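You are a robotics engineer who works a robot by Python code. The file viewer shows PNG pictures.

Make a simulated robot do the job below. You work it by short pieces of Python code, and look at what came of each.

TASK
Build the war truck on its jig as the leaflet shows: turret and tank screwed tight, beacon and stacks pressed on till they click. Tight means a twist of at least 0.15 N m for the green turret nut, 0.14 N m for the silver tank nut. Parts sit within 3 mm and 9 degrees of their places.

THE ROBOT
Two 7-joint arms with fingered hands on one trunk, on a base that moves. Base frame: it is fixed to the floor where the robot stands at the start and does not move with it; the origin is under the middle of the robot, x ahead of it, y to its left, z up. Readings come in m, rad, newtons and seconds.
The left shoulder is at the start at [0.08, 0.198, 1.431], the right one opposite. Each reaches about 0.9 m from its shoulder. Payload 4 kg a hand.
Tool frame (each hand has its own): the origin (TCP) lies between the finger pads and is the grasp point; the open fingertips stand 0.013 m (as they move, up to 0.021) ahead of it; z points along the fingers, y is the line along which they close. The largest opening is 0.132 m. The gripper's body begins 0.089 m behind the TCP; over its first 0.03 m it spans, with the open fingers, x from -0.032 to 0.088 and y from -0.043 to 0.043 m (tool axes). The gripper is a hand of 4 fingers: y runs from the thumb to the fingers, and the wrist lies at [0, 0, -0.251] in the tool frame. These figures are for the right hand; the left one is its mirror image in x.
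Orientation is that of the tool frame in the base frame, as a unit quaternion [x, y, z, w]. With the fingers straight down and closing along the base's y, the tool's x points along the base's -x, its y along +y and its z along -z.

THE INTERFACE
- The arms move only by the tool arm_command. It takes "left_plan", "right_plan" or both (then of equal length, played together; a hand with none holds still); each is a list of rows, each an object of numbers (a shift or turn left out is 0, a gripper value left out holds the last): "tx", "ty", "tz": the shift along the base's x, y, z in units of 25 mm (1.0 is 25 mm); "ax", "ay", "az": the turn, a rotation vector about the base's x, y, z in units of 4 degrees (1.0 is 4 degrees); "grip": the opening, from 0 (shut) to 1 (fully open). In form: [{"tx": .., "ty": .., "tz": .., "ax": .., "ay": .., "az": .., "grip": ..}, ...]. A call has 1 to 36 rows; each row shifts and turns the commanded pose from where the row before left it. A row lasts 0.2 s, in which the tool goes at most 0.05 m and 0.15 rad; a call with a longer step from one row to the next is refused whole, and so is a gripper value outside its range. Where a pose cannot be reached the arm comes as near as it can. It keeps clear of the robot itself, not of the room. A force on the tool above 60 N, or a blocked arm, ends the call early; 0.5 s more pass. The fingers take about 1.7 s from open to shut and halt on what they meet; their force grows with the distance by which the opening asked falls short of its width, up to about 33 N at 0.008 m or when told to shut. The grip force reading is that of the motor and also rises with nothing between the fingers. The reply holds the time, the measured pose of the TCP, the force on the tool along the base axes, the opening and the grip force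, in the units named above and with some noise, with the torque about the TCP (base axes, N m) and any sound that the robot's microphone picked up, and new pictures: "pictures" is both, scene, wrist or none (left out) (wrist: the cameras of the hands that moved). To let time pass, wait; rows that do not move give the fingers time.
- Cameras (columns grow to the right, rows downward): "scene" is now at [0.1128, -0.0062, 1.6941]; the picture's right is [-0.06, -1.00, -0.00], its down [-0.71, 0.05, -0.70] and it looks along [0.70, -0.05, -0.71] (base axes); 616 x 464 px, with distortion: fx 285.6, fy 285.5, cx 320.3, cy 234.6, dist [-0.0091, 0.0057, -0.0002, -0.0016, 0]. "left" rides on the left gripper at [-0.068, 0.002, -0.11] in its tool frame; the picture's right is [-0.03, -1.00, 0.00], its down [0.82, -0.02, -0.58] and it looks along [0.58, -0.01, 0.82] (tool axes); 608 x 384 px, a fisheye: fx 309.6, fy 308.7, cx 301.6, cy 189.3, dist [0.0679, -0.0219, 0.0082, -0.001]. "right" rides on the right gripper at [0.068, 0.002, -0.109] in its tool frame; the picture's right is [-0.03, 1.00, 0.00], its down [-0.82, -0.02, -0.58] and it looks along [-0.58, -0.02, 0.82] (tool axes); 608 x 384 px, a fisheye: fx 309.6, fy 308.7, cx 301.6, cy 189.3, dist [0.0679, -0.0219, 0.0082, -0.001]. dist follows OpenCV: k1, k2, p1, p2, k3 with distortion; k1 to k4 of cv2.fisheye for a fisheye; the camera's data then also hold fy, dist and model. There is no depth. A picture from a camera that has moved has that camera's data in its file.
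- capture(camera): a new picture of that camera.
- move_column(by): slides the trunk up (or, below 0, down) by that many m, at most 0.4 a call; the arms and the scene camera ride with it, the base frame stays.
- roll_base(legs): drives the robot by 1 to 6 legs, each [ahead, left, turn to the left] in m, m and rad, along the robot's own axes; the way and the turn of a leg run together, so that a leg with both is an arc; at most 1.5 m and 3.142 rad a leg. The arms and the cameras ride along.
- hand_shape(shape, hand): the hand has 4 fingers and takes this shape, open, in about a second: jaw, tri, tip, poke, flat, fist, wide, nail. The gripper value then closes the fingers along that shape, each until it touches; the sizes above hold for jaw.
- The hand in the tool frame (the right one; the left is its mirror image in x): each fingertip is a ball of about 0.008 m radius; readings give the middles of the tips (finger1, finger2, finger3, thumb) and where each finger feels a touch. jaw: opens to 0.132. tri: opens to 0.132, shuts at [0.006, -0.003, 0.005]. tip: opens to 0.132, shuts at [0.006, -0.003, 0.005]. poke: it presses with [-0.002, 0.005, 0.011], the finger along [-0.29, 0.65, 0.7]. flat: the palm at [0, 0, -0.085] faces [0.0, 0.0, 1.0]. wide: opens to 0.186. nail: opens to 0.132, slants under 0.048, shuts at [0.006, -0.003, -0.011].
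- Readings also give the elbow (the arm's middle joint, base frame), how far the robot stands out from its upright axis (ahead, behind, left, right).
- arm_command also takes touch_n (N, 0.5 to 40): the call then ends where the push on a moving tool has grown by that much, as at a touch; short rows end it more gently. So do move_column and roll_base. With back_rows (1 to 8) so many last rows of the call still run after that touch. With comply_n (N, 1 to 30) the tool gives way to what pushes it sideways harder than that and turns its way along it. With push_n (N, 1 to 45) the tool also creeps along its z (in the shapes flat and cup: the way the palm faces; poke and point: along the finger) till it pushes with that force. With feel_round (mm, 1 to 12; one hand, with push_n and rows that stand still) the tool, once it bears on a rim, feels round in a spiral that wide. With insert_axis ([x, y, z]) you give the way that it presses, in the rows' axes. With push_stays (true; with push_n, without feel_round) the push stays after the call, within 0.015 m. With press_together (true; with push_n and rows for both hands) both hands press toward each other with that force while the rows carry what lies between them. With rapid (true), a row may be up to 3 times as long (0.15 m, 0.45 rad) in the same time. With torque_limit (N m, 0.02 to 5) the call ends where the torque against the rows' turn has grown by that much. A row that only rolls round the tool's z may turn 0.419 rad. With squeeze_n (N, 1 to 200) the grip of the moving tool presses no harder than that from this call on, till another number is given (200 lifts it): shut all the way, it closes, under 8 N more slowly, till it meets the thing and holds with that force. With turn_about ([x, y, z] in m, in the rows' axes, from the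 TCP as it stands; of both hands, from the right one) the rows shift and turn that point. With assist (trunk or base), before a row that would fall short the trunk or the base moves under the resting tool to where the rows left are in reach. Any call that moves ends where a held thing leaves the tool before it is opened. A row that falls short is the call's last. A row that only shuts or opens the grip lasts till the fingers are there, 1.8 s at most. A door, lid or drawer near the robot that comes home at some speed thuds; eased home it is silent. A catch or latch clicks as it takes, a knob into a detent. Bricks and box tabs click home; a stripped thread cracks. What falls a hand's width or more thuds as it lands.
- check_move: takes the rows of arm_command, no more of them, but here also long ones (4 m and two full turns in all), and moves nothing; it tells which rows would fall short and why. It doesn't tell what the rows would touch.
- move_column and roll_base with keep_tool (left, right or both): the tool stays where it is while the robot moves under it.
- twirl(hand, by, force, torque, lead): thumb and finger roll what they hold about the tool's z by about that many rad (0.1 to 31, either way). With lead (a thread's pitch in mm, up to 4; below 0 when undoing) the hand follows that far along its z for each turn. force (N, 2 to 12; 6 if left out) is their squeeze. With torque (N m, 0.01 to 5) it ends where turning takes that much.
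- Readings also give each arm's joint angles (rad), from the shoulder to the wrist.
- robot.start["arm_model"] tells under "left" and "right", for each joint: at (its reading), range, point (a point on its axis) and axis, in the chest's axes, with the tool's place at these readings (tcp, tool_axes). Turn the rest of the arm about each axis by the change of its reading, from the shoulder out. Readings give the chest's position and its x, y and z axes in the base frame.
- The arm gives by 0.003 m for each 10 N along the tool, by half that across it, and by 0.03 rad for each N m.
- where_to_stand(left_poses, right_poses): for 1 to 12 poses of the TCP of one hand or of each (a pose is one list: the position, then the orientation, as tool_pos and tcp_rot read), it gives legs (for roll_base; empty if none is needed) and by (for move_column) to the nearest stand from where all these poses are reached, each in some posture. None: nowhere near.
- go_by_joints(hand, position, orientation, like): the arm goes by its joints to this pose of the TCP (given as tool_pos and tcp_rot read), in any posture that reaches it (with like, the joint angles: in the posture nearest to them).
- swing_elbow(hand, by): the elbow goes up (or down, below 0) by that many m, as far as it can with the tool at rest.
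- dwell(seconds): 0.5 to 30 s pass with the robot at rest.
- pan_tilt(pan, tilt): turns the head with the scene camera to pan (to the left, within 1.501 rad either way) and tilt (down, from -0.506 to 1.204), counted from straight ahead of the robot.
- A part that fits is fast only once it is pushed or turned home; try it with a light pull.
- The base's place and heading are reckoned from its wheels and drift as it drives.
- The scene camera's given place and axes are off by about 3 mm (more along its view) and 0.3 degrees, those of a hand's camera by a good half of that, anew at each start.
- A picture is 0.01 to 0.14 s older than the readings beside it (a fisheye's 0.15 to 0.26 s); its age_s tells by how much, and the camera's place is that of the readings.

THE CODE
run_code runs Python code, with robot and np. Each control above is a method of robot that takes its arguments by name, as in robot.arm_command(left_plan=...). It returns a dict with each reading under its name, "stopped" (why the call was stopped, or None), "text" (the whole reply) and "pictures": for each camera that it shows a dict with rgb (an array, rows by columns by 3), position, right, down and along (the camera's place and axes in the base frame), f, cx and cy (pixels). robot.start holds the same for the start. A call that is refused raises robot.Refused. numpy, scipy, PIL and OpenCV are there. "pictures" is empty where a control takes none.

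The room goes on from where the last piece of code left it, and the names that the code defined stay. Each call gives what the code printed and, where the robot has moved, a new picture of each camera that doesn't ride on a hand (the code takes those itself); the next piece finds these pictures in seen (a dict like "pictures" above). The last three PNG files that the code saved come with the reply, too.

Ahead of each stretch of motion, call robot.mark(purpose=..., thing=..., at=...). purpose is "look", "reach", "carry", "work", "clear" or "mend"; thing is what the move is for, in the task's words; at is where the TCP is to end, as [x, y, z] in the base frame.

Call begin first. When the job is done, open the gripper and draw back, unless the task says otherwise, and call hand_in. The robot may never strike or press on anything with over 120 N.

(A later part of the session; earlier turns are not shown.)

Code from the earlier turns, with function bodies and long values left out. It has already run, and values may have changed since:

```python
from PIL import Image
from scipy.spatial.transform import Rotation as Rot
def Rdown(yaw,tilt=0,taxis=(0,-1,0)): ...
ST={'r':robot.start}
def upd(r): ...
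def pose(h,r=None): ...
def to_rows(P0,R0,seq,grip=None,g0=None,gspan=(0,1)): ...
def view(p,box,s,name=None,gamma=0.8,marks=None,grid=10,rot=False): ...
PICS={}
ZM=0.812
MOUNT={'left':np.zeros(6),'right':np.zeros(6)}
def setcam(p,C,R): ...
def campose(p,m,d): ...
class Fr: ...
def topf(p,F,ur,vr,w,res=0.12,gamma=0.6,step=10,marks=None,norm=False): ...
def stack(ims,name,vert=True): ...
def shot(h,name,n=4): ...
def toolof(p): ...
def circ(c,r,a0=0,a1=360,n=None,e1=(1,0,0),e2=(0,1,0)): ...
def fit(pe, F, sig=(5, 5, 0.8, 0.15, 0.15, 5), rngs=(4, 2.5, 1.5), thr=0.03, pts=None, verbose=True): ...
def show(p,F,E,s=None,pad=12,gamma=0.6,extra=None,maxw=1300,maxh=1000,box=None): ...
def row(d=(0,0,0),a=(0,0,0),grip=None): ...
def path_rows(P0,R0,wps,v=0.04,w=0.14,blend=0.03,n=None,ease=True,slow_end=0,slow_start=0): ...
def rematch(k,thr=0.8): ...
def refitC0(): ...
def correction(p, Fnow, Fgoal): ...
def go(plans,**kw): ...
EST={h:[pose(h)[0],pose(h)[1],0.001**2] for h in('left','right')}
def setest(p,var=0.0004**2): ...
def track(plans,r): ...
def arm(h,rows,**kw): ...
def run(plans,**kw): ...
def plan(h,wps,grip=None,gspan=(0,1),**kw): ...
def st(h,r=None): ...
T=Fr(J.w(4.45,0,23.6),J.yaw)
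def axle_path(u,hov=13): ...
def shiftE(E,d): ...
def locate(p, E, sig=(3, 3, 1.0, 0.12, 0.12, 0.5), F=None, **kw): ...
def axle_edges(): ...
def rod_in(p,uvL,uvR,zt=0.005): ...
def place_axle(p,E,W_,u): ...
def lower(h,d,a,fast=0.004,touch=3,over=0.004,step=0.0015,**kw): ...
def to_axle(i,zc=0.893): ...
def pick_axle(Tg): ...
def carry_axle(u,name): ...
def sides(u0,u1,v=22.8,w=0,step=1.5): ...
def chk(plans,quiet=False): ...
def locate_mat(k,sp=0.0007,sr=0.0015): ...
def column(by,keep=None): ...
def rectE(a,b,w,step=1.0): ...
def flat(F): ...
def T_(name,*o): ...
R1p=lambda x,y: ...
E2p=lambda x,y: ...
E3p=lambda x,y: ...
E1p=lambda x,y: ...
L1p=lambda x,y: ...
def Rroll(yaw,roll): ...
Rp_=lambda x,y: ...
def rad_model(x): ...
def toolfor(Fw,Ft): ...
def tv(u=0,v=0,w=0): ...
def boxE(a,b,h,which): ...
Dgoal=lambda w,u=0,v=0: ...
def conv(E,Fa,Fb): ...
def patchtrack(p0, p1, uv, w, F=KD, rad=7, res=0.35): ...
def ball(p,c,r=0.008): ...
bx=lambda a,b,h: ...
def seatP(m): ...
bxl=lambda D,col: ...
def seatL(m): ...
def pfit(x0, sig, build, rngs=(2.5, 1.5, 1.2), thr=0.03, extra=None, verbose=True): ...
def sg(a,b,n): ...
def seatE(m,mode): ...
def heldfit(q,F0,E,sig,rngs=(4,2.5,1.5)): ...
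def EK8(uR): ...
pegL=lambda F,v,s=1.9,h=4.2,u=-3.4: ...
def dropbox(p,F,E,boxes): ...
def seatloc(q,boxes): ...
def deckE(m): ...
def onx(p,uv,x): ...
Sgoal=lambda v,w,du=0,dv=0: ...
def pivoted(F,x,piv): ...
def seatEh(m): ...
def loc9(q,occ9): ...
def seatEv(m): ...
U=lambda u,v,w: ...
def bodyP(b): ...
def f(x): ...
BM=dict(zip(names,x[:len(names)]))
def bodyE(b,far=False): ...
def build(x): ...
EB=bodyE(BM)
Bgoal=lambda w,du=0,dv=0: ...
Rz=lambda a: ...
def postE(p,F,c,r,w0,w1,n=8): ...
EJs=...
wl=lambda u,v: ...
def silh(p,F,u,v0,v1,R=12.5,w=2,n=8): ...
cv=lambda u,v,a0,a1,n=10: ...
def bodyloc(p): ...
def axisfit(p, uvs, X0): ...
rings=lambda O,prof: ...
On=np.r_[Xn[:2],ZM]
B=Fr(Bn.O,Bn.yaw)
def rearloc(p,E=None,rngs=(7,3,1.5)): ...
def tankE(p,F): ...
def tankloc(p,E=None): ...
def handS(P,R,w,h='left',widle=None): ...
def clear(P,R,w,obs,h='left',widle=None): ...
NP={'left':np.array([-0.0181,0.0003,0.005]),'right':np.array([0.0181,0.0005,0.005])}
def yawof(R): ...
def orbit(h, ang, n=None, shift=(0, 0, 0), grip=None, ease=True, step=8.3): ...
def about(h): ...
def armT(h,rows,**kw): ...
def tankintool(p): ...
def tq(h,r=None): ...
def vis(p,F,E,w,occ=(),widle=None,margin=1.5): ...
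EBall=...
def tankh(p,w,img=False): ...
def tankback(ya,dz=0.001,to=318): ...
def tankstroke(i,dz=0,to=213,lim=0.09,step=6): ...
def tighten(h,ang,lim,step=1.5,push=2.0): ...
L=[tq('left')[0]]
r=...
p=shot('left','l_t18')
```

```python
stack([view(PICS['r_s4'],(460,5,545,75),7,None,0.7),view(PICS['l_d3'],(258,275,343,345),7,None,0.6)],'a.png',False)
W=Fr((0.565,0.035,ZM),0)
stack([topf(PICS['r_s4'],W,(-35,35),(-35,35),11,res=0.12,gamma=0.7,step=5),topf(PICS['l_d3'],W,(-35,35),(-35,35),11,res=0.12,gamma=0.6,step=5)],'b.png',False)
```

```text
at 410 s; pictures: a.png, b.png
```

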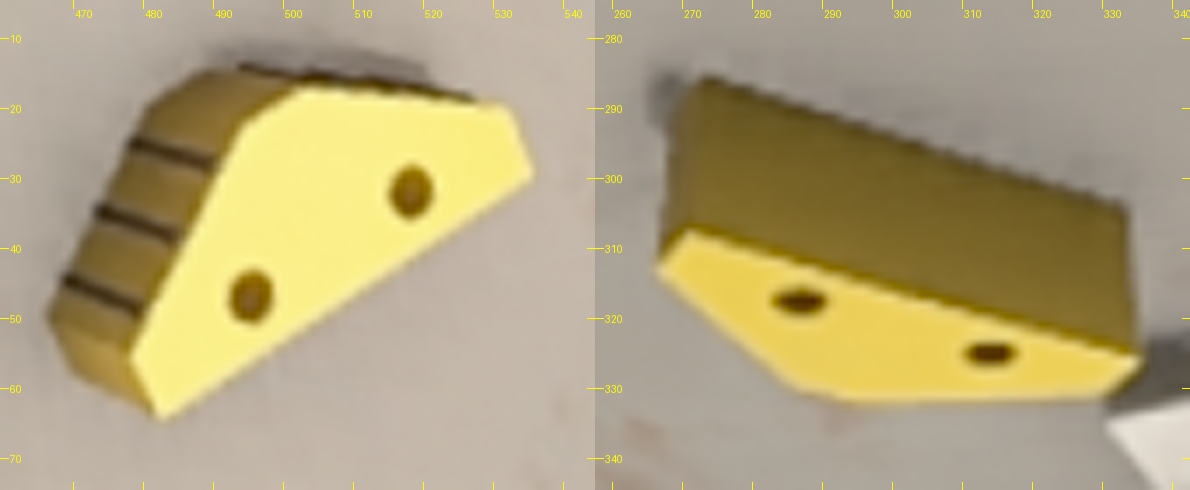

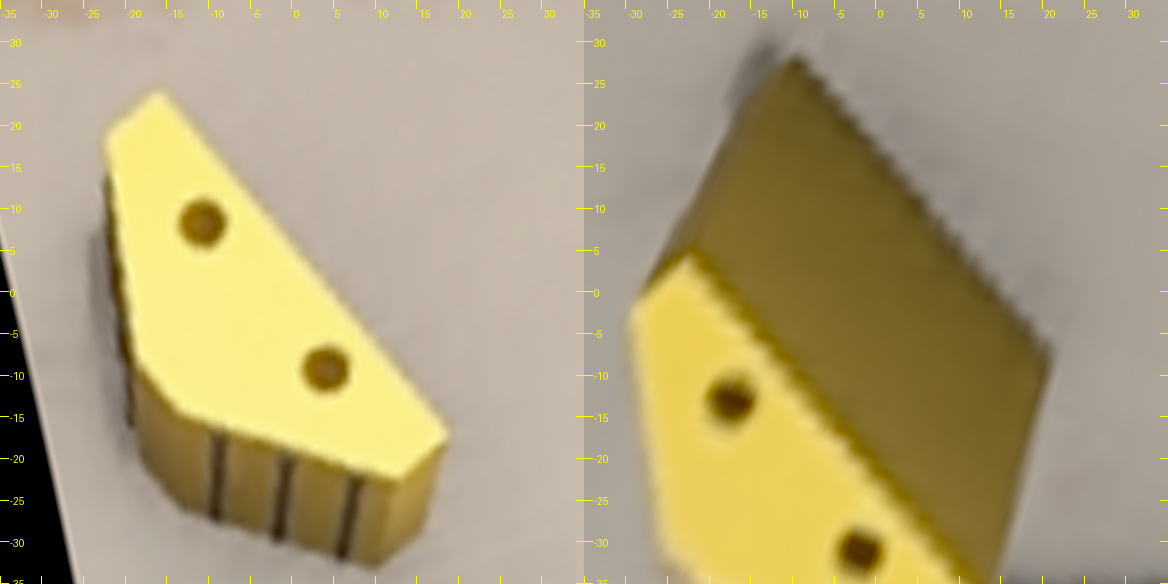

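```python
robot.mark(purpose='clear',thing='tank nut',at=[0.555,0.125,0.93])
r=armT('left',[row(a=(0,0,3)),row(a=(0,0,3),grip=0.03/0.132),row(),row()]);st('left')
q=shot('right','r_n2');setest(q)
def turE(p,F,held=False):
    d=F.l(p['position'])[:2];a=np.degrees(np.arctan2(d[1],d[0]))
    return np.vstack([circ((0,0,0),12.55,a-60,a+60,n=30),circ((0,0,10),12.55,a+125,a+235,n=30),circ((0,0,12.5),9.7,a-80,a+80,n=24),circ((0,0,12.5),3.1,a-70,a+70,n=10)]+([] if held else [circ((0,0,6),12.55,a+75,a+105,n=8),circ((0,0,6),12.55,a-105,a-75,n=8)]))
Fn=Fr(On,T.yaw);Fn=fit([(q,turE(q,Fn))],Fn,sig=(3,3,0.3,0.05,0.05,0.01),rngs=(4,2,1.5),thr=0.015);print(Fn.O)
show(q,Fn,turE(q,Fn),box=(270,45,335,110),s=10,gamma=0.5).save('b.png')
RN=Rdown(70);PN=Fn.w(0,0,11.5)-RN@NP['right']
P0,R0=pose('left');EST['left']=[P0,R0,1e-6]
rl=plan('left',[(P0+[0,0,0.035],R0),(np.array([0.59,0.02,0.93]),Rdown(215)),(np.array([0.565,0.09,0.93]),Rdown(130)),(np.array([0.555,0.125,0.93]),Rdown(60))],grip=0.07/0.132,gspan=(0.4,1),v=0.03,blend=0.015,slow_start=0.02)
rr=plan('right',[(PN+[0,0,0.02],RN),(PN,RN)],grip=0.036/0.132,v=0.015,blend=0.01,slow_end=0.02);print(len(rl),len(rr))
rr=[row()]*(len(rl)-len(rr))+rr
robot.mark(purpose='reach',thing='turret nut',at=[float(x) for x in PN-[0,0,0.0025]])
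r=go({'left':rl+[row()]*2,'right':rr+[row()]*2});st('left');st('right')
q=shot('right','r_n3');p=shot('left','l_m1')
show(q,Fn,turE(q,Fn),box=(235,75,365,175),s=8,gamma=0.5).save('a.png')
Image.fromarray(p['rgb'].astype(np.uint8)).resize((1216,768),Image.BICUBIC).save('c.png')
```

```text
t 411.5 left [ 0.6123 -0.0506  0.8892] est [ 0.6123 -0.0506  0.8892] yaw -80.3 F [0.1, -0.3, -0.2] M [0.04, 0.0, -0.03] w 0.0302 gf 0.1 ['stops so far: 1'] []
fit d [ 0.77 -0.12  0.28 -0.   -0.    0.  ] sd [0.08 0.08 0.28 0.05 0.05 0.01] ['110/110 med 0.25']
[ 0.8835 -0.3896  0.8131]
box (270, 45, 335, 110) s 10.0
31 6
t 418.3 left [0.5546 0.1247 0.9305] est [0.5547 0.1248 0.9304] yaw 59.7 F [0.5, 0.5, 0.3] M [-0.01, 0.02, -0.02] w 0.0686 gf 0.1 ['stops so far: 1'] []
t 418.3 right [ 0.8884 -0.3715  0.8279] est [ 0.8898 -0.3725  0.8293] yaw 70.0 F [0.9, -0.1, -0.4] M [-0.01, 0.02, 0.0] w 0.035 gf 0.0 ['stops so far: 1'] []
box (235, 75, 365, 175) s 8.0
at 418 s; pictures: scene, b.png, a.png, c.png
```

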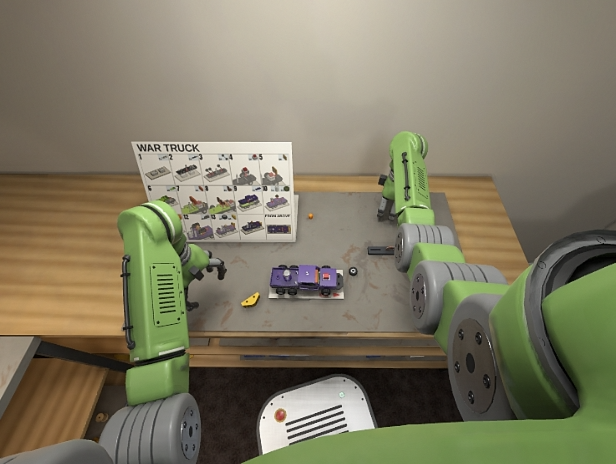

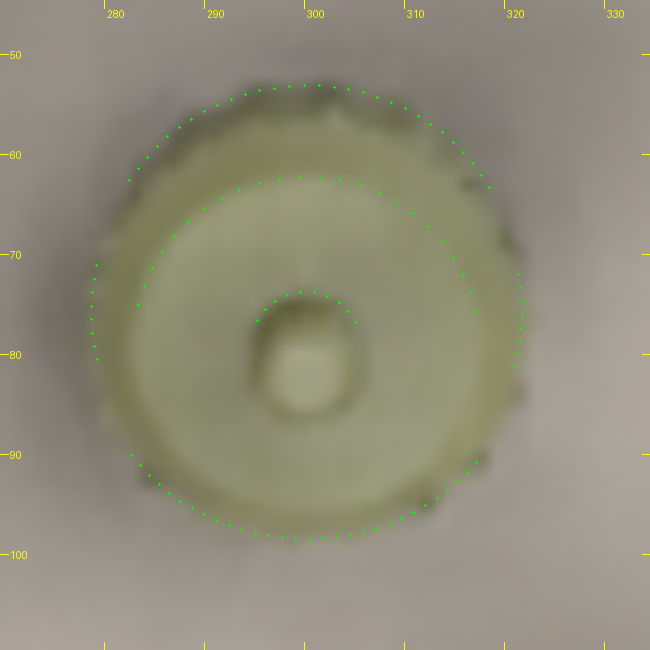

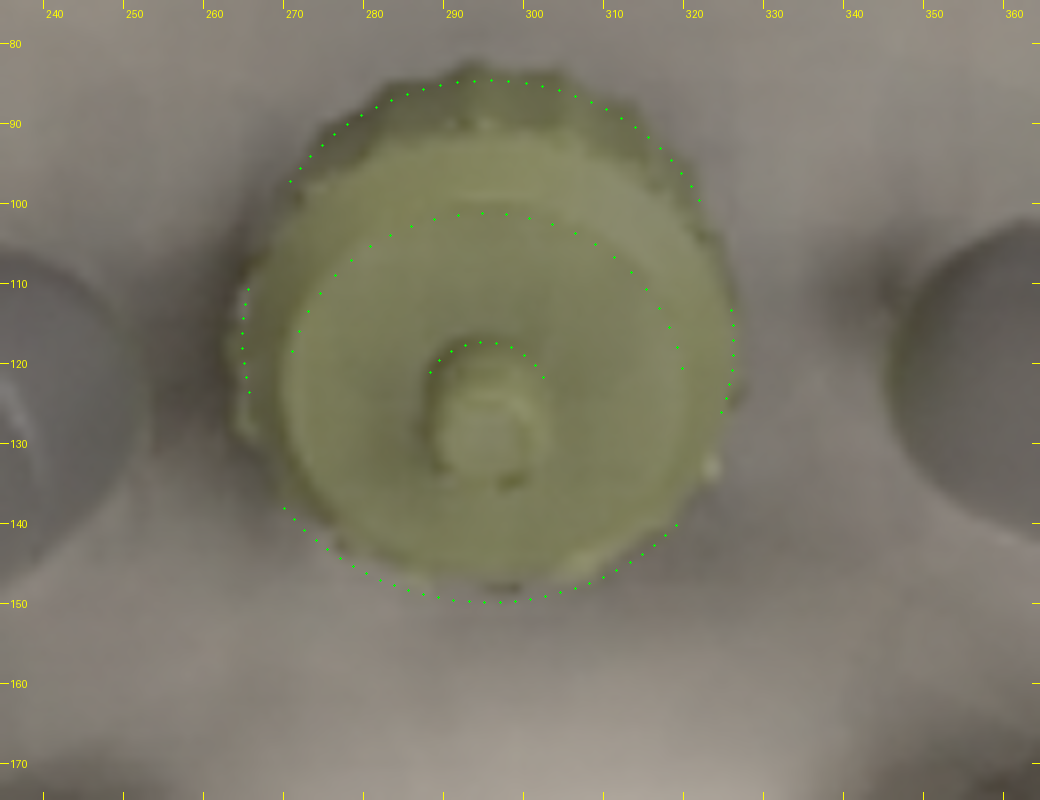

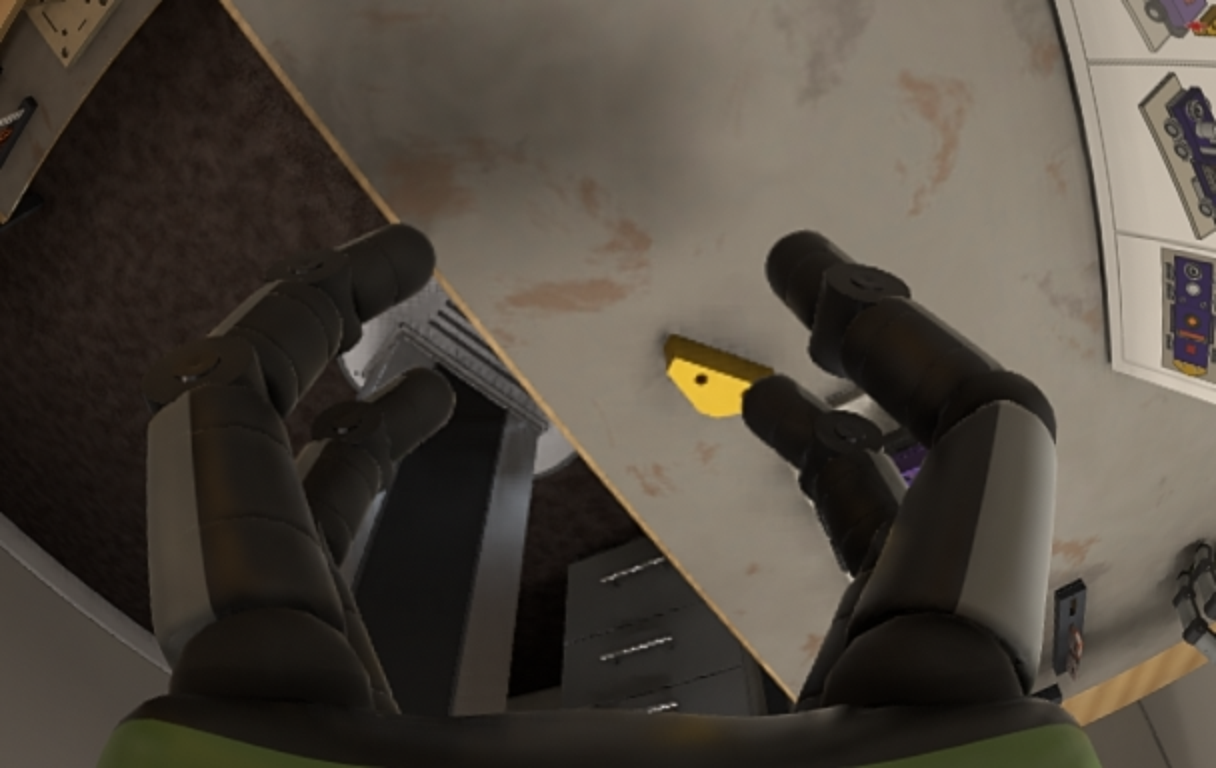

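```python
q=PICS['r_n3'];print(q['tips'])
Fn2=fit([(q,turE(q,Fn))],Fn,sig=(3,3,1.0,0.05,0.05,0.01),rngs=(4,2,1.5),thr=0.015);P,R=toolof(q);g=R.T@(Fn2.O-P)*1000;print(g)
e=g-np.array([18.2,0.8,14.0]);print(e)
r=arm('right',[row(R@e/1000*0.6,grip=0.031/0.132),row(R@e/1000*0.4),row()],touch_n=2);st('right')
r=arm('right',[row(grip=0.012/0.132),row()],squeeze_n=6);st('right')
q=shot('right','r_n4');print(q['tips'])
def turintool(q,z=14.0,sz=0.6,img=None,held=True):
    P,R=toolof(q);F=Fr(P+R@np.array([0.018,0.0005,z/1000]),T.yaw);E=turE(q,F,held)
    F=fit([(q,E)],F,sig=(2,2,sz,0.3,0.3,0.01),rngs=(5,3,1.5),thr=0.015,verbose=False)
    if img: show(q,F,E,box=(235,70,365,175),s=8,gamma=0.5).save(img)
    return R.T@(F.O-P)*1000
print(turintool(q,img='a.png'))
```

```text
[[ 0.0182  0.0261  0.0051]
 [-0.0176  0.0251  0.0062]
 [-0.0183 -0.026   0.0064]
 [ 0.0192 -0.0267  0.0053]]
fit d [ 0.65 -0.33 -0.1  -0.   -0.01  0.  ] sd [0.13 0.08 0.36 0.05 0.05 0.01] ['107/110 med 0.36']
[18.9773 -0.3592 15.7305]
[ 0.7773 -1.1592  1.7305]
t 419.4 right [ 0.8902 -0.3721  0.8273] est [ 0.8905 -0.3733  0.8275] yaw 69.8 F [0.0, 0.2, 0.1] M [0.01, 0.0, -0.02] w 0.0297 gf 0.2 ['stops so far: 1'] []
t 420.5 right [ 0.8899 -0.3721  0.827 ] est [ 0.8904 -0.3731  0.8274] yaw 70.0 F [-1.0, 0.0, 0.5] M [-0.03, 0.01, -0.02] w 0.018 gf 6.4 ['stops so far: 1'] [('right_touch', [[0.0181, 0.0143, 0.005], None, None, [0.0187, -0.0115, 0.0049]])]
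[[ 0.0178  0.0197  0.0048]
 [-0.0179  0.0091  0.0026]
 [-0.0173 -0.0097  0.0018]
 [ 0.0192 -0.0175  0.0054]]
box (235, 70, 365, 175) s 8.0
[18.4354  1.8854 13.577 ]
at 421 s; pictures: scene, a.png
```

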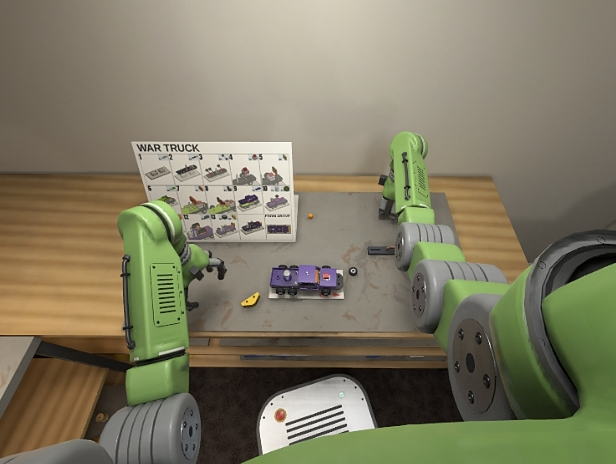

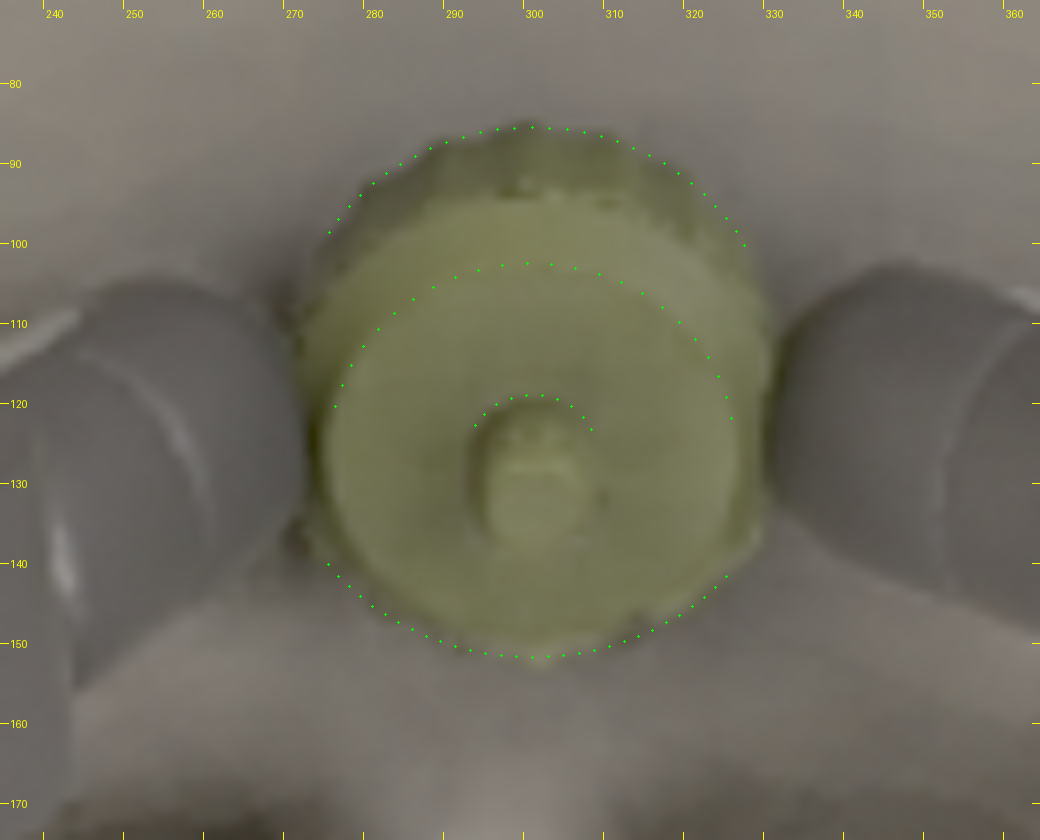

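```python
g=turintool(q)/1000;NP['right']=np.array([g[0],g[1],0.005]);P0,R0,_=EST['right']
for ps in (170,160,150):
    Rg=Rdown(ps);Pg=T.w(0,0,55.5)-Rg@g
    rr=plan('right',[(P0+[0,0,0.045],R0),(np.array([0.80,-0.29,0.925]),Rdown(95)),(Pg+[0.025,-0.02,0.012],Rdown(ps-8)),(Pg,Rg)],v=0.04,blend=0.02,slow_start=0.02,slow_end=0.03)
    print(ps,len(rr),chk({'right':rr}))
    # the whole stroke from there
    seq=[(T.w(0,0,47)-Rdown(a)@g,Rdown(a)) for a in np.linspace(ps,-165,12)]
    print(chk({'right':to_rows(P0,R0,[(Pg,Rg)]+seq)}))
```

```text
170 17 every row is in reach
every row is in reach
160 15 every row is in reach
every row is in reach
150 14 every row is in reach
every row is in reach
at 421 s; pictures: scene
```

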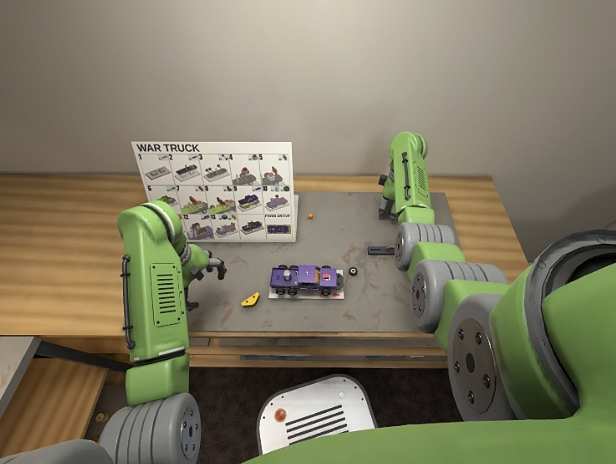

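```python
Rg=Rdown(160);Pg=T.w(0,-0.8,55.5)-Rg@g
rr=plan('right',[(P0+[0,0,0.045],R0),(np.array([0.80,-0.29,0.925]),Rdown(95)),(Pg+[0.025,-0.02,0.012],Rdown(152)),(Pg,Rg)],v=0.035,blend=0.02,slow_start=0.02,slow_end=0.03)
robot.mark(purpose='carry',thing='turret nut',at=[float(x) for x in Pg-[0,0,0.008]])
r=go({'right':rr+[row()]*2});st('right');print(r['right_joint angles'],r['chest position'])
q=shot('right','r_n5');print(turintool(q))
show(q,B,np.vstack([EB,EBall]),box=(110,0,490,220),s=3.3,gamma=0.55,extra=[(T.w(EJs[:,:3]),(255,0,0))]).save('a.png')
```

```text
t 425.1 right [ 0.5995 -0.1154  0.9146] est [ 0.5995 -0.1155  0.9147] yaw 159.9 F [-0.7, 0.3, -0.4] M [0.01, 0.01, 0.0] w 0.0179 gf 5.9 ['stops so far: 1'] [('right_touch', [[0.0174, 0.0146, 0.0056], None, None, [0.0185, -0.0117, 0.0055]])]
[-0.393, -0.337, 0.862, 1.536, 1.292, -2.852, -2.358] [0.2011, -0.18, 1.3401]
[18.2653  2.0133 13.6848]
box (110, 0, 490, 220) s 3.0
at 425 s; pictures: scene, a.png
```

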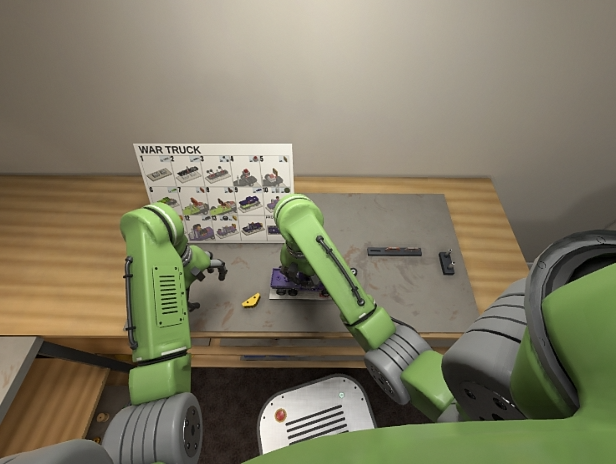

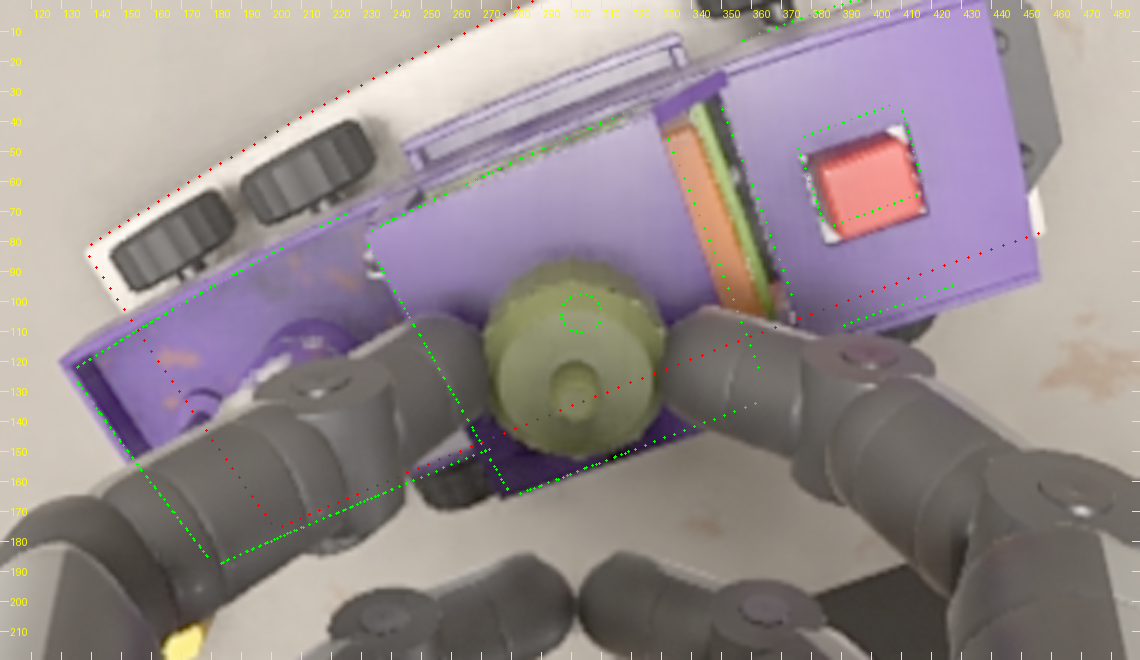

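```python
b=BM;b['uN']=77.1
def bodyall(p,F):
    c=F.l(p['position']);E=[sg((b['rr'],-24,b['hR']),(b['rr'],24,b['hR']),30),sg((b['rf']-0.3,-24,b['hR']),(b['rf']-0.3,24,b['hR']),24)]
    for s in(1,-1):
        E+=[sg((-23,s*b['rw'],b['hR']),(20,s*b['rw'],b['hR']),25)]
        if s*c[1]<24: E+=[sg((-32,s*b['hw'],b['hT']),(-97,s*b['hw'],b['hT']),30),sg((36,s*b['hw'],b['hH']),(76,s*b['hw'],b['hH']),20)]
    if c[0]>-95: E+=[sg((b['uT'],-24,b['hT']),(b['uT'],24,b['hT']),24)]
    if c[0]<75: E+=[sg((b['uN'],-24,b['hH']),(b['uN'],24,b['hH']),24)]
    E=np.vstack(E)
    # drop what the cab hides
    X=E[:,:3];k=np.ones(len(E),bool)
    for t in np.linspace(0.01,0.4,40):
        Y=X+(c-X)*t;k&=~((Y[:,0]>-23.5)&(Y[:,0]<21)&(np.abs(Y[:,1])<24.6)&(Y[:,2]<37))
    return E[k]
tankocc=lambda F:[(F.w(-54.2,0,z),12) for z in(10,16,22,28,33)]
q=PICS['r_n5'];P,R=toolof(q)
Ej=vis(q,T,np.vstack([sg((-105,43.6,-23.6),(5,43.6,-23.6),40),sg((-107.7,42.5,-23.6),(-107.7,30,-23.6),12),sg((98.8,-42,-23.6),(98.8,-34,-23.6),8)]),0.018)
locate(q,Ej,sig=(2,2,1,0.08,0.08,0.2),rngs=(3,1.5))
Bn=Fr(B.O+T.R@np.array([0,-0.8,0])/1000,B.yaw-2.3);occ=tankocc(Bn)+[(P+R@(g-[0,0,0.005]),14.5)]
E=vis(q,Bn,bodyall(q,Bn),0.018,occ);Bn=fit([(q,E)],Bn,sig=(2,2,0.5,0.2,0.2,2),rngs=(5,3,1.5));print(T.l(Bn.O),Bn.yaw-T.yaw,np.degrees(Bn.R[2]))
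show(q,Bn,E,box=(110,0,490,220),s=3.3,gamma=0.55,extra=[(T.w(Ej[:,:3]),(255,0,0))]).save('a.png')
B2=Bn
for k in('l_t13','l_t15'):
    p=PICS[k];setcam(p,*campose(p,MOUNT['left'],np.zeros(6)));F=Fr(B.O,B.yaw-1.5)
    E=vis(p,F,bodyall(p,F),0.028 if k=='l_t13' else 0.014,tankocc(F));F=fit([(p,E)],F,sig=(3,3,1,0.2,0.2,2),rngs=(8,5,3,1.5))
    Fp=Fr(F.w(0,0,42.4),F.yaw);Fp=fit([(p,circ((0,0,0),1.7,n=30))],Fp,sig=(2,2,0.01,0.01,0.01,0.01),rngs=(4,2,1.5),verbose=False);print(k,'post in body',F.l(Fp.O),F.yaw-T.yaw)
show(p,F,E,box=(200,0,440,200),s=5,gamma=0.55,extra=[(Fp.w(circ((0,0,0),1.7)[:,:3]),(255,0,0))]).save('b.png')
```

```text
fit d [-0.54 -0.17  0.55 -0.    0.   -0.04] sd [0.16 0.11 0.25 0.08 0.08 0.1 ] ['60/60 med 0.11']
fit d [-0.2   0.25  0.18 -0.15 -0.6  -0.24] sd [0.05 0.11 0.12 0.16 0.08 0.1 ] ['127/127 med 0.23']
[ 0.176  -0.6994  7.7843] -2.282501002373209 [ 0.6006 -0.1484 57.2924]
box (110, 0, 490, 220) s 3.0
fit d [-0.54  0.67  0.56 -0.22  0.02 -1.01] sd [0.07 0.13 0.2  0.18 0.1  0.08] ['105/105 med 0.20']
l_t13 post in body [-0.3276  0.2656 42.4008] -2.257692873370047
fit d [-0.48  0.4   0.25 -0.08 -0.01 -0.73] sd [0.11 0.12 0.21 0.16 0.13 0.12] ['95/95 med 0.22']
l_t15 post in body [-0.596   0.5805 42.4009] -1.9824683032272077
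box (200, 0, 440, 200) s 5.0
at 425 s; pictures: a.png, b.png
```

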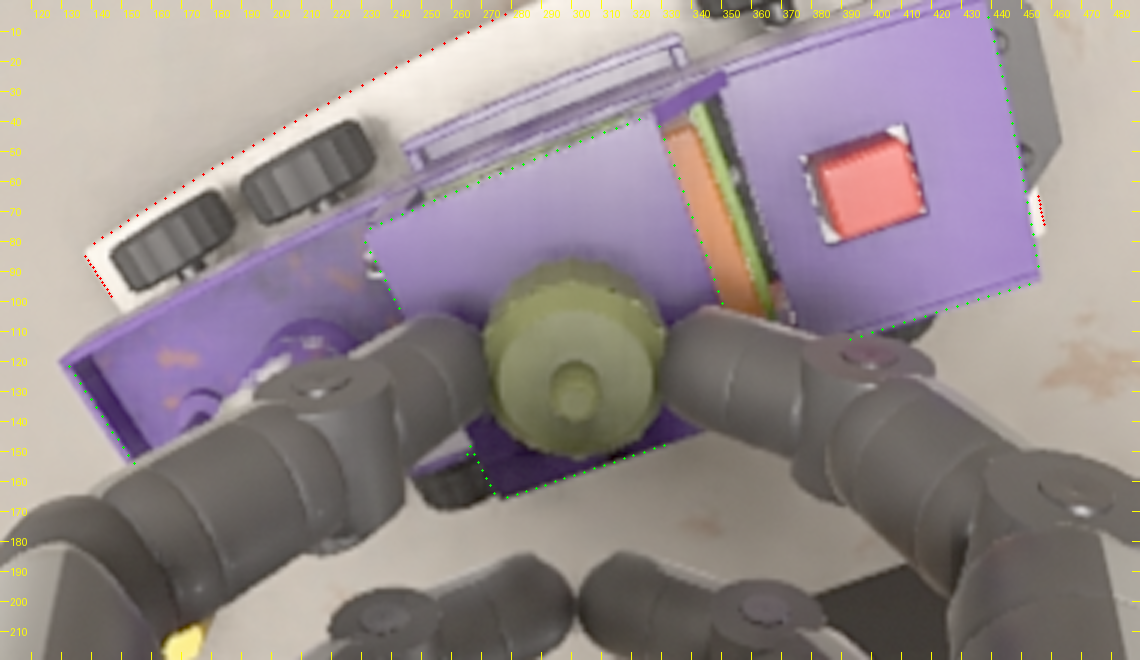

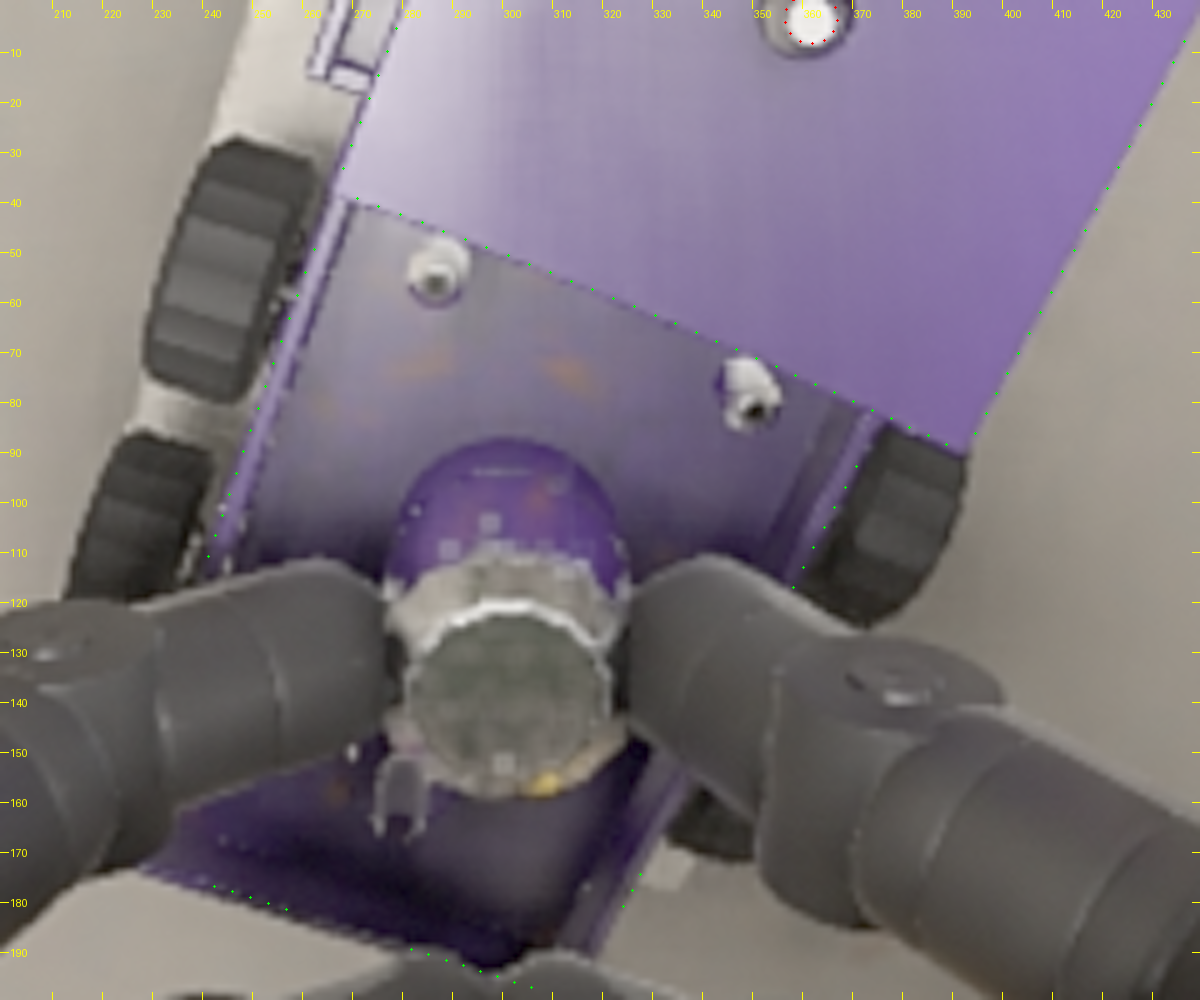

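```python
B_old=B;B=B2;q=PICS['r_n5'];P,R=toolof(q);g=turintool(q)/1000;NP['right']=np.array([g[0],g[1],0.005])
POST=np.array([-0.35,0.35]);N=P+R@g;print(B.l(N))
d=B.w(*POST,44)-N;d[2]=0;print(d*1000)
r=arm('right',[row(d*0.6+[0,0,-0.001]),row(d*0.4+[0,0,-0.001])]+[row((0,0,-0.0011))]*9+[row()]*2,touch_n=2.5);st('right')
def turloc(q,w=0.018,img='a.png',open_=False):
    P,R=toolof(q);occ=tankocc(B)+[(B.w(0,0,45),14.5)]
    E=vis(q,B,bodyall(q,B),w,occ);locate(q,E,F=B,sig=(3,3,1.5,0.15,0.15,1.0),rngs=(6,3,1.5),verbose=False)
    P,R=toolof(q);gg=turintool(q,held=not open_,sz=1.5 if open_ else 0.6);N=B.l(P+R@gg/1000);pin=B.l(P+R@NP['right'])
    print('nut in tool',gg.round(2),'in body',N.round(2),'pinch',pin.round(2),'truck yaw %.1f'%np.degrees(Rot.from_matrix(pose('right')[1]@R.T).as_rotvec()[2]))
    if img: F=Fr(P+R@gg/1000,T.yaw);show(q,B,E,box=(130,0,470,240),s=3.5,gamma=0.55,extra=[(F.w(turE(q,F,True)[:,:3]),(255,0,0))]).save(img)
    return gg,N,pin
q=shot('right','r_n6');turloc(q)
```

```text
[ 0.1502  0.27   47.2036]
[0.0723 0.4665 0.    ]
t 427.3 right [ 0.6    -0.1153  0.909 ] est [ 0.6    -0.1153  0.909 ] yaw 159.7 F [0.9, -0.7, 0.6] M [-0.04, -0.01, -0.01] w 0.0182 gf 5.7 ['stops so far: 1', "stopped in row 9 (right hand): the force on the tool changed by as much as was asked; the commanded pose now lies on the row's line, as far along as the tool got"] [('right_touch', [[0.0182, 0.0139, 0.0053], None, None, [0.0192, -0.0114, 0.0047]])]
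nut in tool [18.34  2.45 13.33] in body [-0.05  0.87 42.47] pinch [-0.36  0.93 50.8 ] truck yaw 0.0
box (130, 0, 470, 240) s 3.5
at 427 s; pictures: scene, a.png
```

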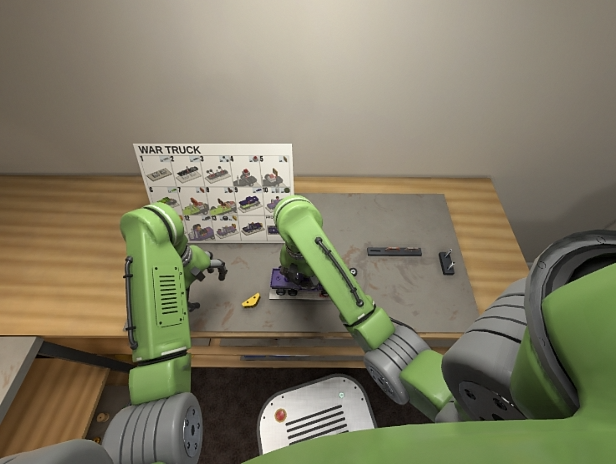

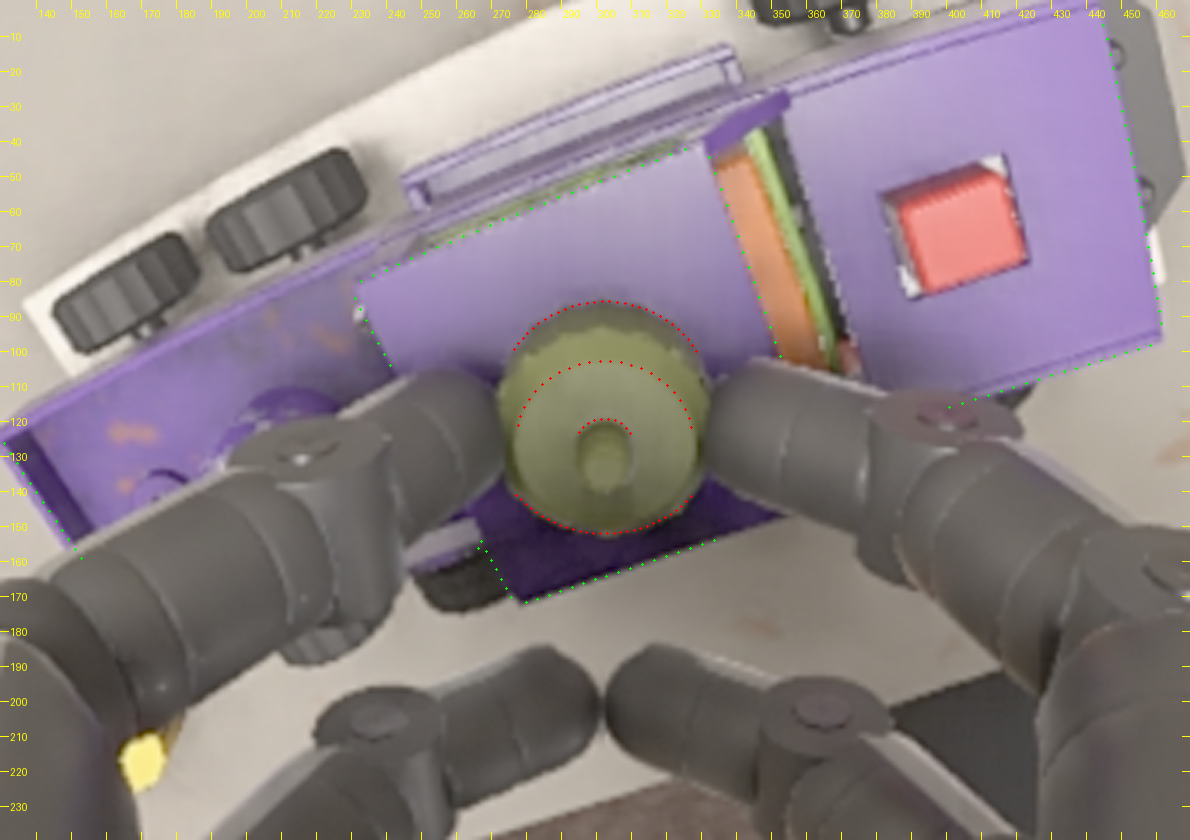

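```python
robot.mark(purpose='work',thing='turret nut',at=[float(x) for x in ST['r']['right_tool_pos']])
def turseg(ang,pin,push=2.5,lim=0.1,step=8.3,img='a.png',gain=0.8):
    sh=B.R@np.r_[(POST-pin[:2])*gain,0]/1000
    r=armT('right',orbit('right',-ang,shift=sh,step=step)+[row()]*2,push_n=push,torque_limit=lim)
    print('yaw %.1f'%yawof(pose('right')[1]),'z',r['right_tool_pos'][2],'q7',r['right_joint angles'][6],tq('right'),r['stopped'],[l for l in r['text'].split('\n') if 'sound' in l or 'hear' in l or 'crack' in l])
    q=shot('right','r_nk');return (r,)+turloc(q,img=img)
r,gg,N,pin=turseg(110,np.array([-0.05,0.87,0]))
```

```text
yaw 50.1 z 0.9086 q7 -0.808 (0.032, array([0.77, 1.67, 1.99])) None []
nut in tool [17.92  2.11 12.76] in body [ 0.09  0.72 42.5 ] pinch [ 0.53  0.57 50.25] truck yaw 0.9
box (130, 0, 470, 240) s 3.5
at 431 s; pictures: scene, a.png
```

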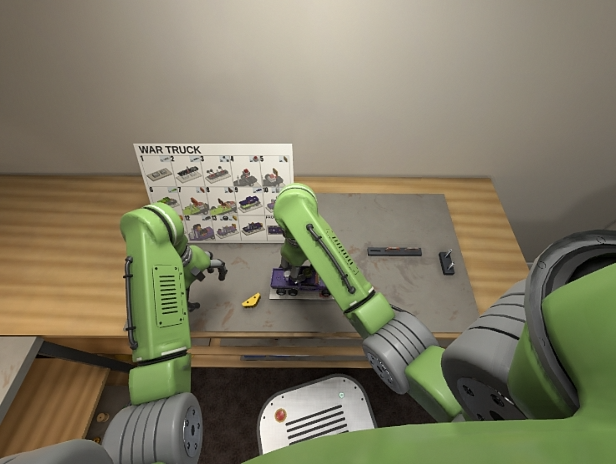

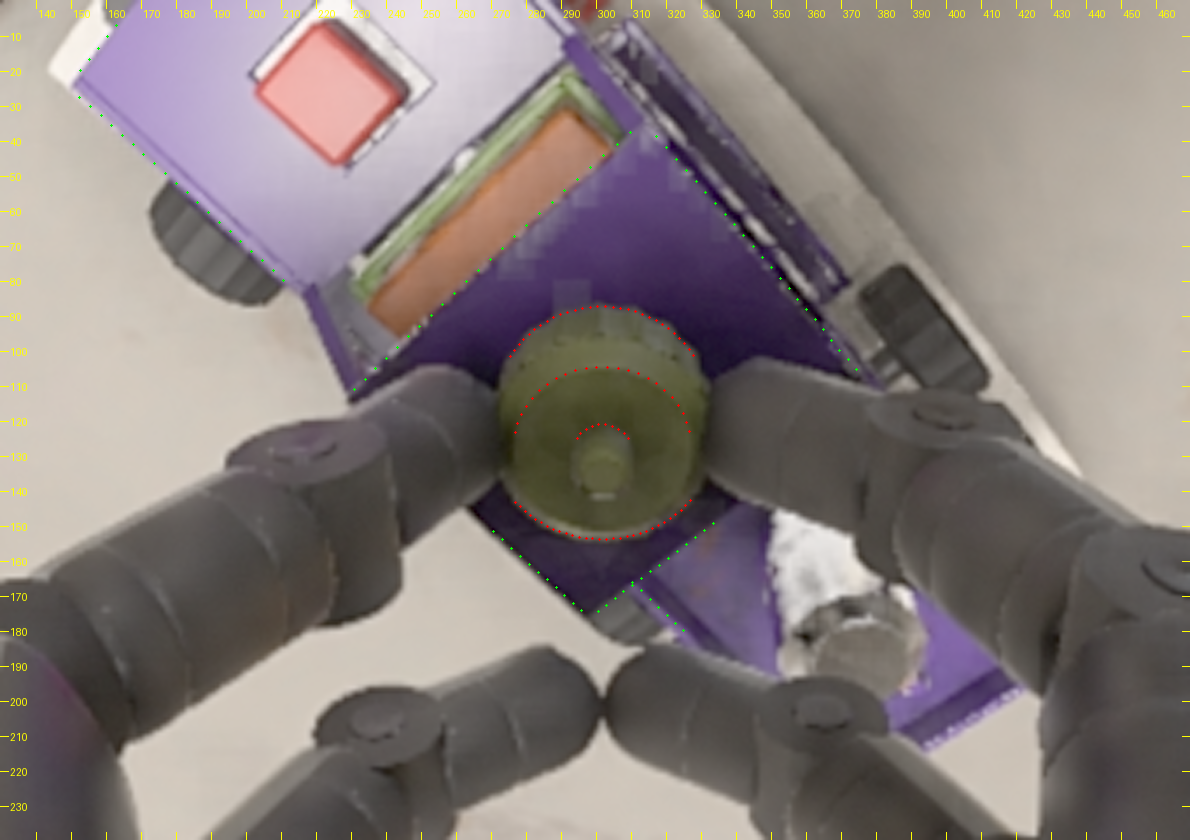

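```python
def turseg(ang,pin,push=2.5,lim=0.1,step=8.3,img='a.png',gain=0.8,extra=(0,0)):
    sh=B.R@np.r_[(POST-pin[:2])*gain+extra,0]/1000;rows=orbit('right',-ang,step=step);n=len(rows)
    for x in rows: x['tx']+=sh[0]/0.025/n;x['ty']+=sh[1]/0.025/n
    r=armT('right',rows+[row()]*2,push_n=push,torque_limit=lim)
    print('yaw %.1f'%yawof(pose('right')[1]),'z',r['right_tool_pos'][2],'q7',r['right_joint angles'][6],tq('right'),r['stopped'],[l for l in r['text'].split('\n') if 'sound' in l or 'hear' in l or 'crack' in l])
    q=shot('right','r_nk');return (r,)+turloc(q,img=img)
PICS['r_n7']=PICS['r_nk']
r,gg,N,pin=turseg(105,pin,gain=1.0,extra=(-0.3,-0.5));PICS['r_n8']=PICS['r_nk']
```

```text
yaw -55.2 z 0.9086 q7 0.819 (0.007, array([2.22, 0.17, 2.2 ])) None []
nut in tool [17.48  2.04 12.98] in body [-1.   -1.82 42.7 ] pinch [-1.54 -2.29 50.68] truck yaw 0.2
box (130, 0, 470, 240) s 3.5
at 434 s; pictures: scene, a.png
```

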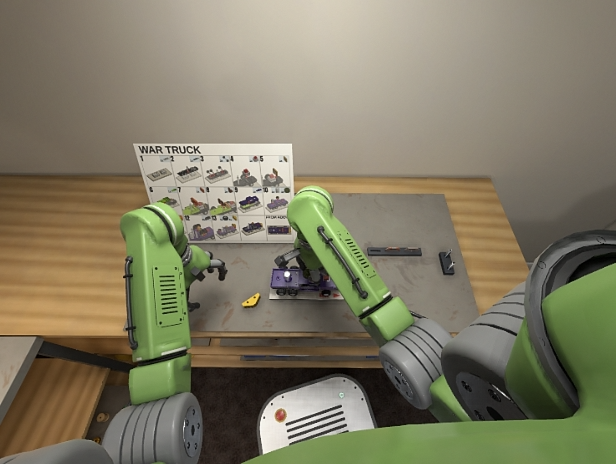

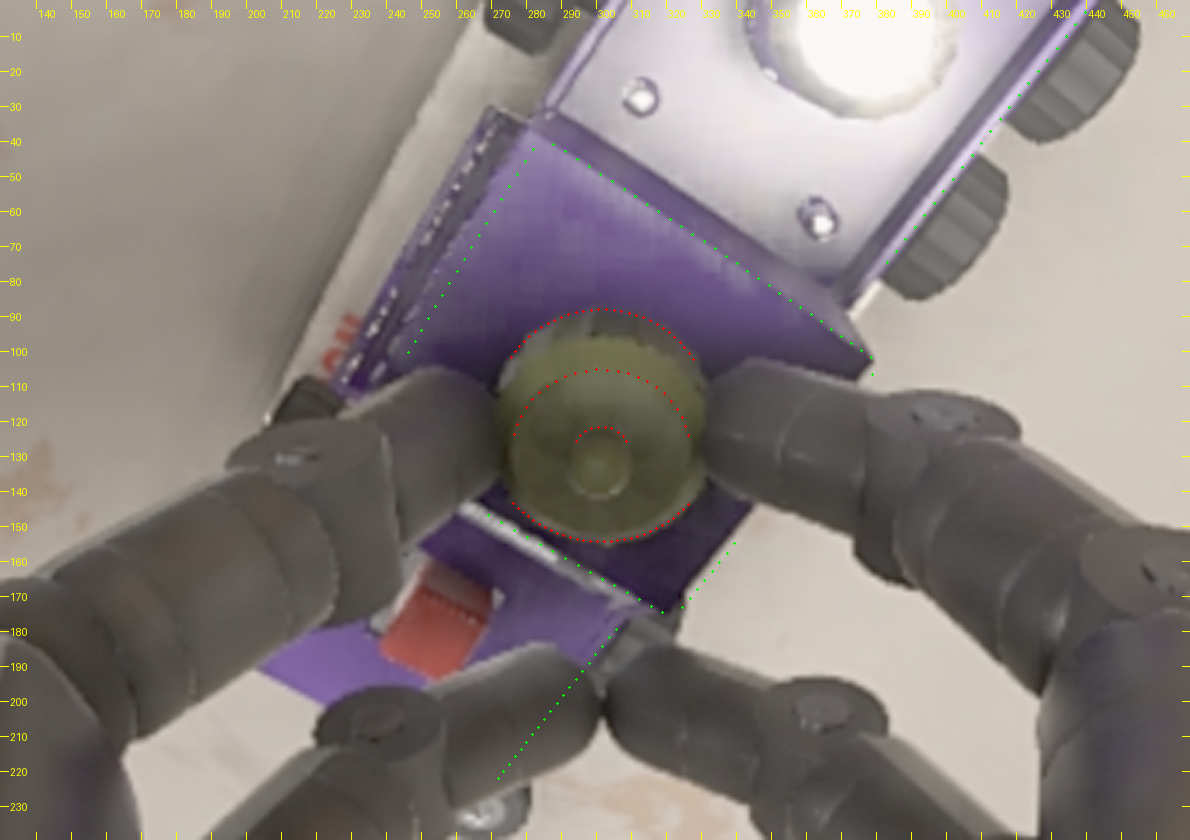

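```python
Eroof=np.vstack([sg((b['rr'],-24,b['hR']),(b['rr'],24,b['hR']),30),sg((b['rf']-0.3,-24,b['hR']),(b['rf']-0.3,24,b['hR']),30)]+[sg((-23,s*b['rw'],b['hR']),(20,s*b['rw'],b['hR']),30) for s in(1,-1)])
def turloc(q,w=0.018,img='a.png',open_=False):
    setcam(q,*campose(q,MOUNT['right'],np.zeros(6)))
    P,R=toolof(q);gg=turintool(q,held=not open_,sz=1.5 if open_ else 0.6);N=P+R@gg/1000
    occ=tankocc(B)+[(N+[0,0,0.004],14.5),(N+[0,0,0.012],12)]
    F=Fr(np.r_[(N-B.R@np.array([0,0.6,0])/1000)[:2],B.O[2]],B.yaw);piv=np.array([0,0,37.2])
    E=vis(q,F,Eroof,w,occ)
    x=pfit(np.zeros(6),[2,2,1.5,0.3,0.3,2],lambda x:[(q,pivoted(F,x,piv),E)],rngs=(5,3,1.5),verbose=False);F1=pivoted(F,x,piv)
    E2=vis(q,F1,bodyall(q,F1),w,occ)
    x=pfit(np.zeros(6),[1,1,1,3,1,1],lambda x:[(q,pivoted(F1,x,piv),E2)],rngs=(6,3,1.5),verbose=False);F2=pivoted(F1,x,piv)
    print('nut in tool',gg.round(2),'on roof',F1.l(N).round(2),F2.l(N).round(2),'tilt',np.degrees(F2.R[2,:2]).round(1),'yaw %.1f'%(F2.yaw-T.yaw),'nut in T',T.l(N).round(1))
    if img: Fn=Fr(N,T.yaw);show(q,F2,E2,box=(130,0,470,240),s=3.5,gamma=0.55,extra=[(Fn.w(turE(q,Fn,True)[:,:3]),(255,0,0))]).save(img)
    return gg,F2,N
for k in('r_n5','r_n6','r_n7','r_n8'): turloc(PICS[k],img='a.png' if k=='r_n8' else None)
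```

```text
nut in tool [18.27  2.01 13.68] on roof [ 0.17  0.38 47.71] [ 0.26  0.15 47.17] tilt [ 0.7 -0.5] yaw -2.2 nut in T [-0.7 -0.5 55.5]
nut in tool [18.34  2.44 13.32] on roof [-0.1   1.08 43.04] [-0.06  0.8  42.49] tilt [ 0.7 -0.5] yaw -2.1 nut in T [-0.7 -0.3 50.5]
nut in tool [17.91  2.12 12.76] on roof [-0.12  0.58 42.31] [ 0.11  0.76 42.94] tilt [0.6 1.7] yaw -2.1 nut in T [-1.3 -0.6 50.4]
nut in tool [17.47  2.03 13.01] on roof [-0.81  0.45 41.42] [-0.87  0.12 42.23] tilt [0.5 1.8] yaw -1.2 nut in T [-1.3 -2.7 50.5]
box (130, 0, 470, 240) s 3.5
at 434 s; pictures: a.png
```

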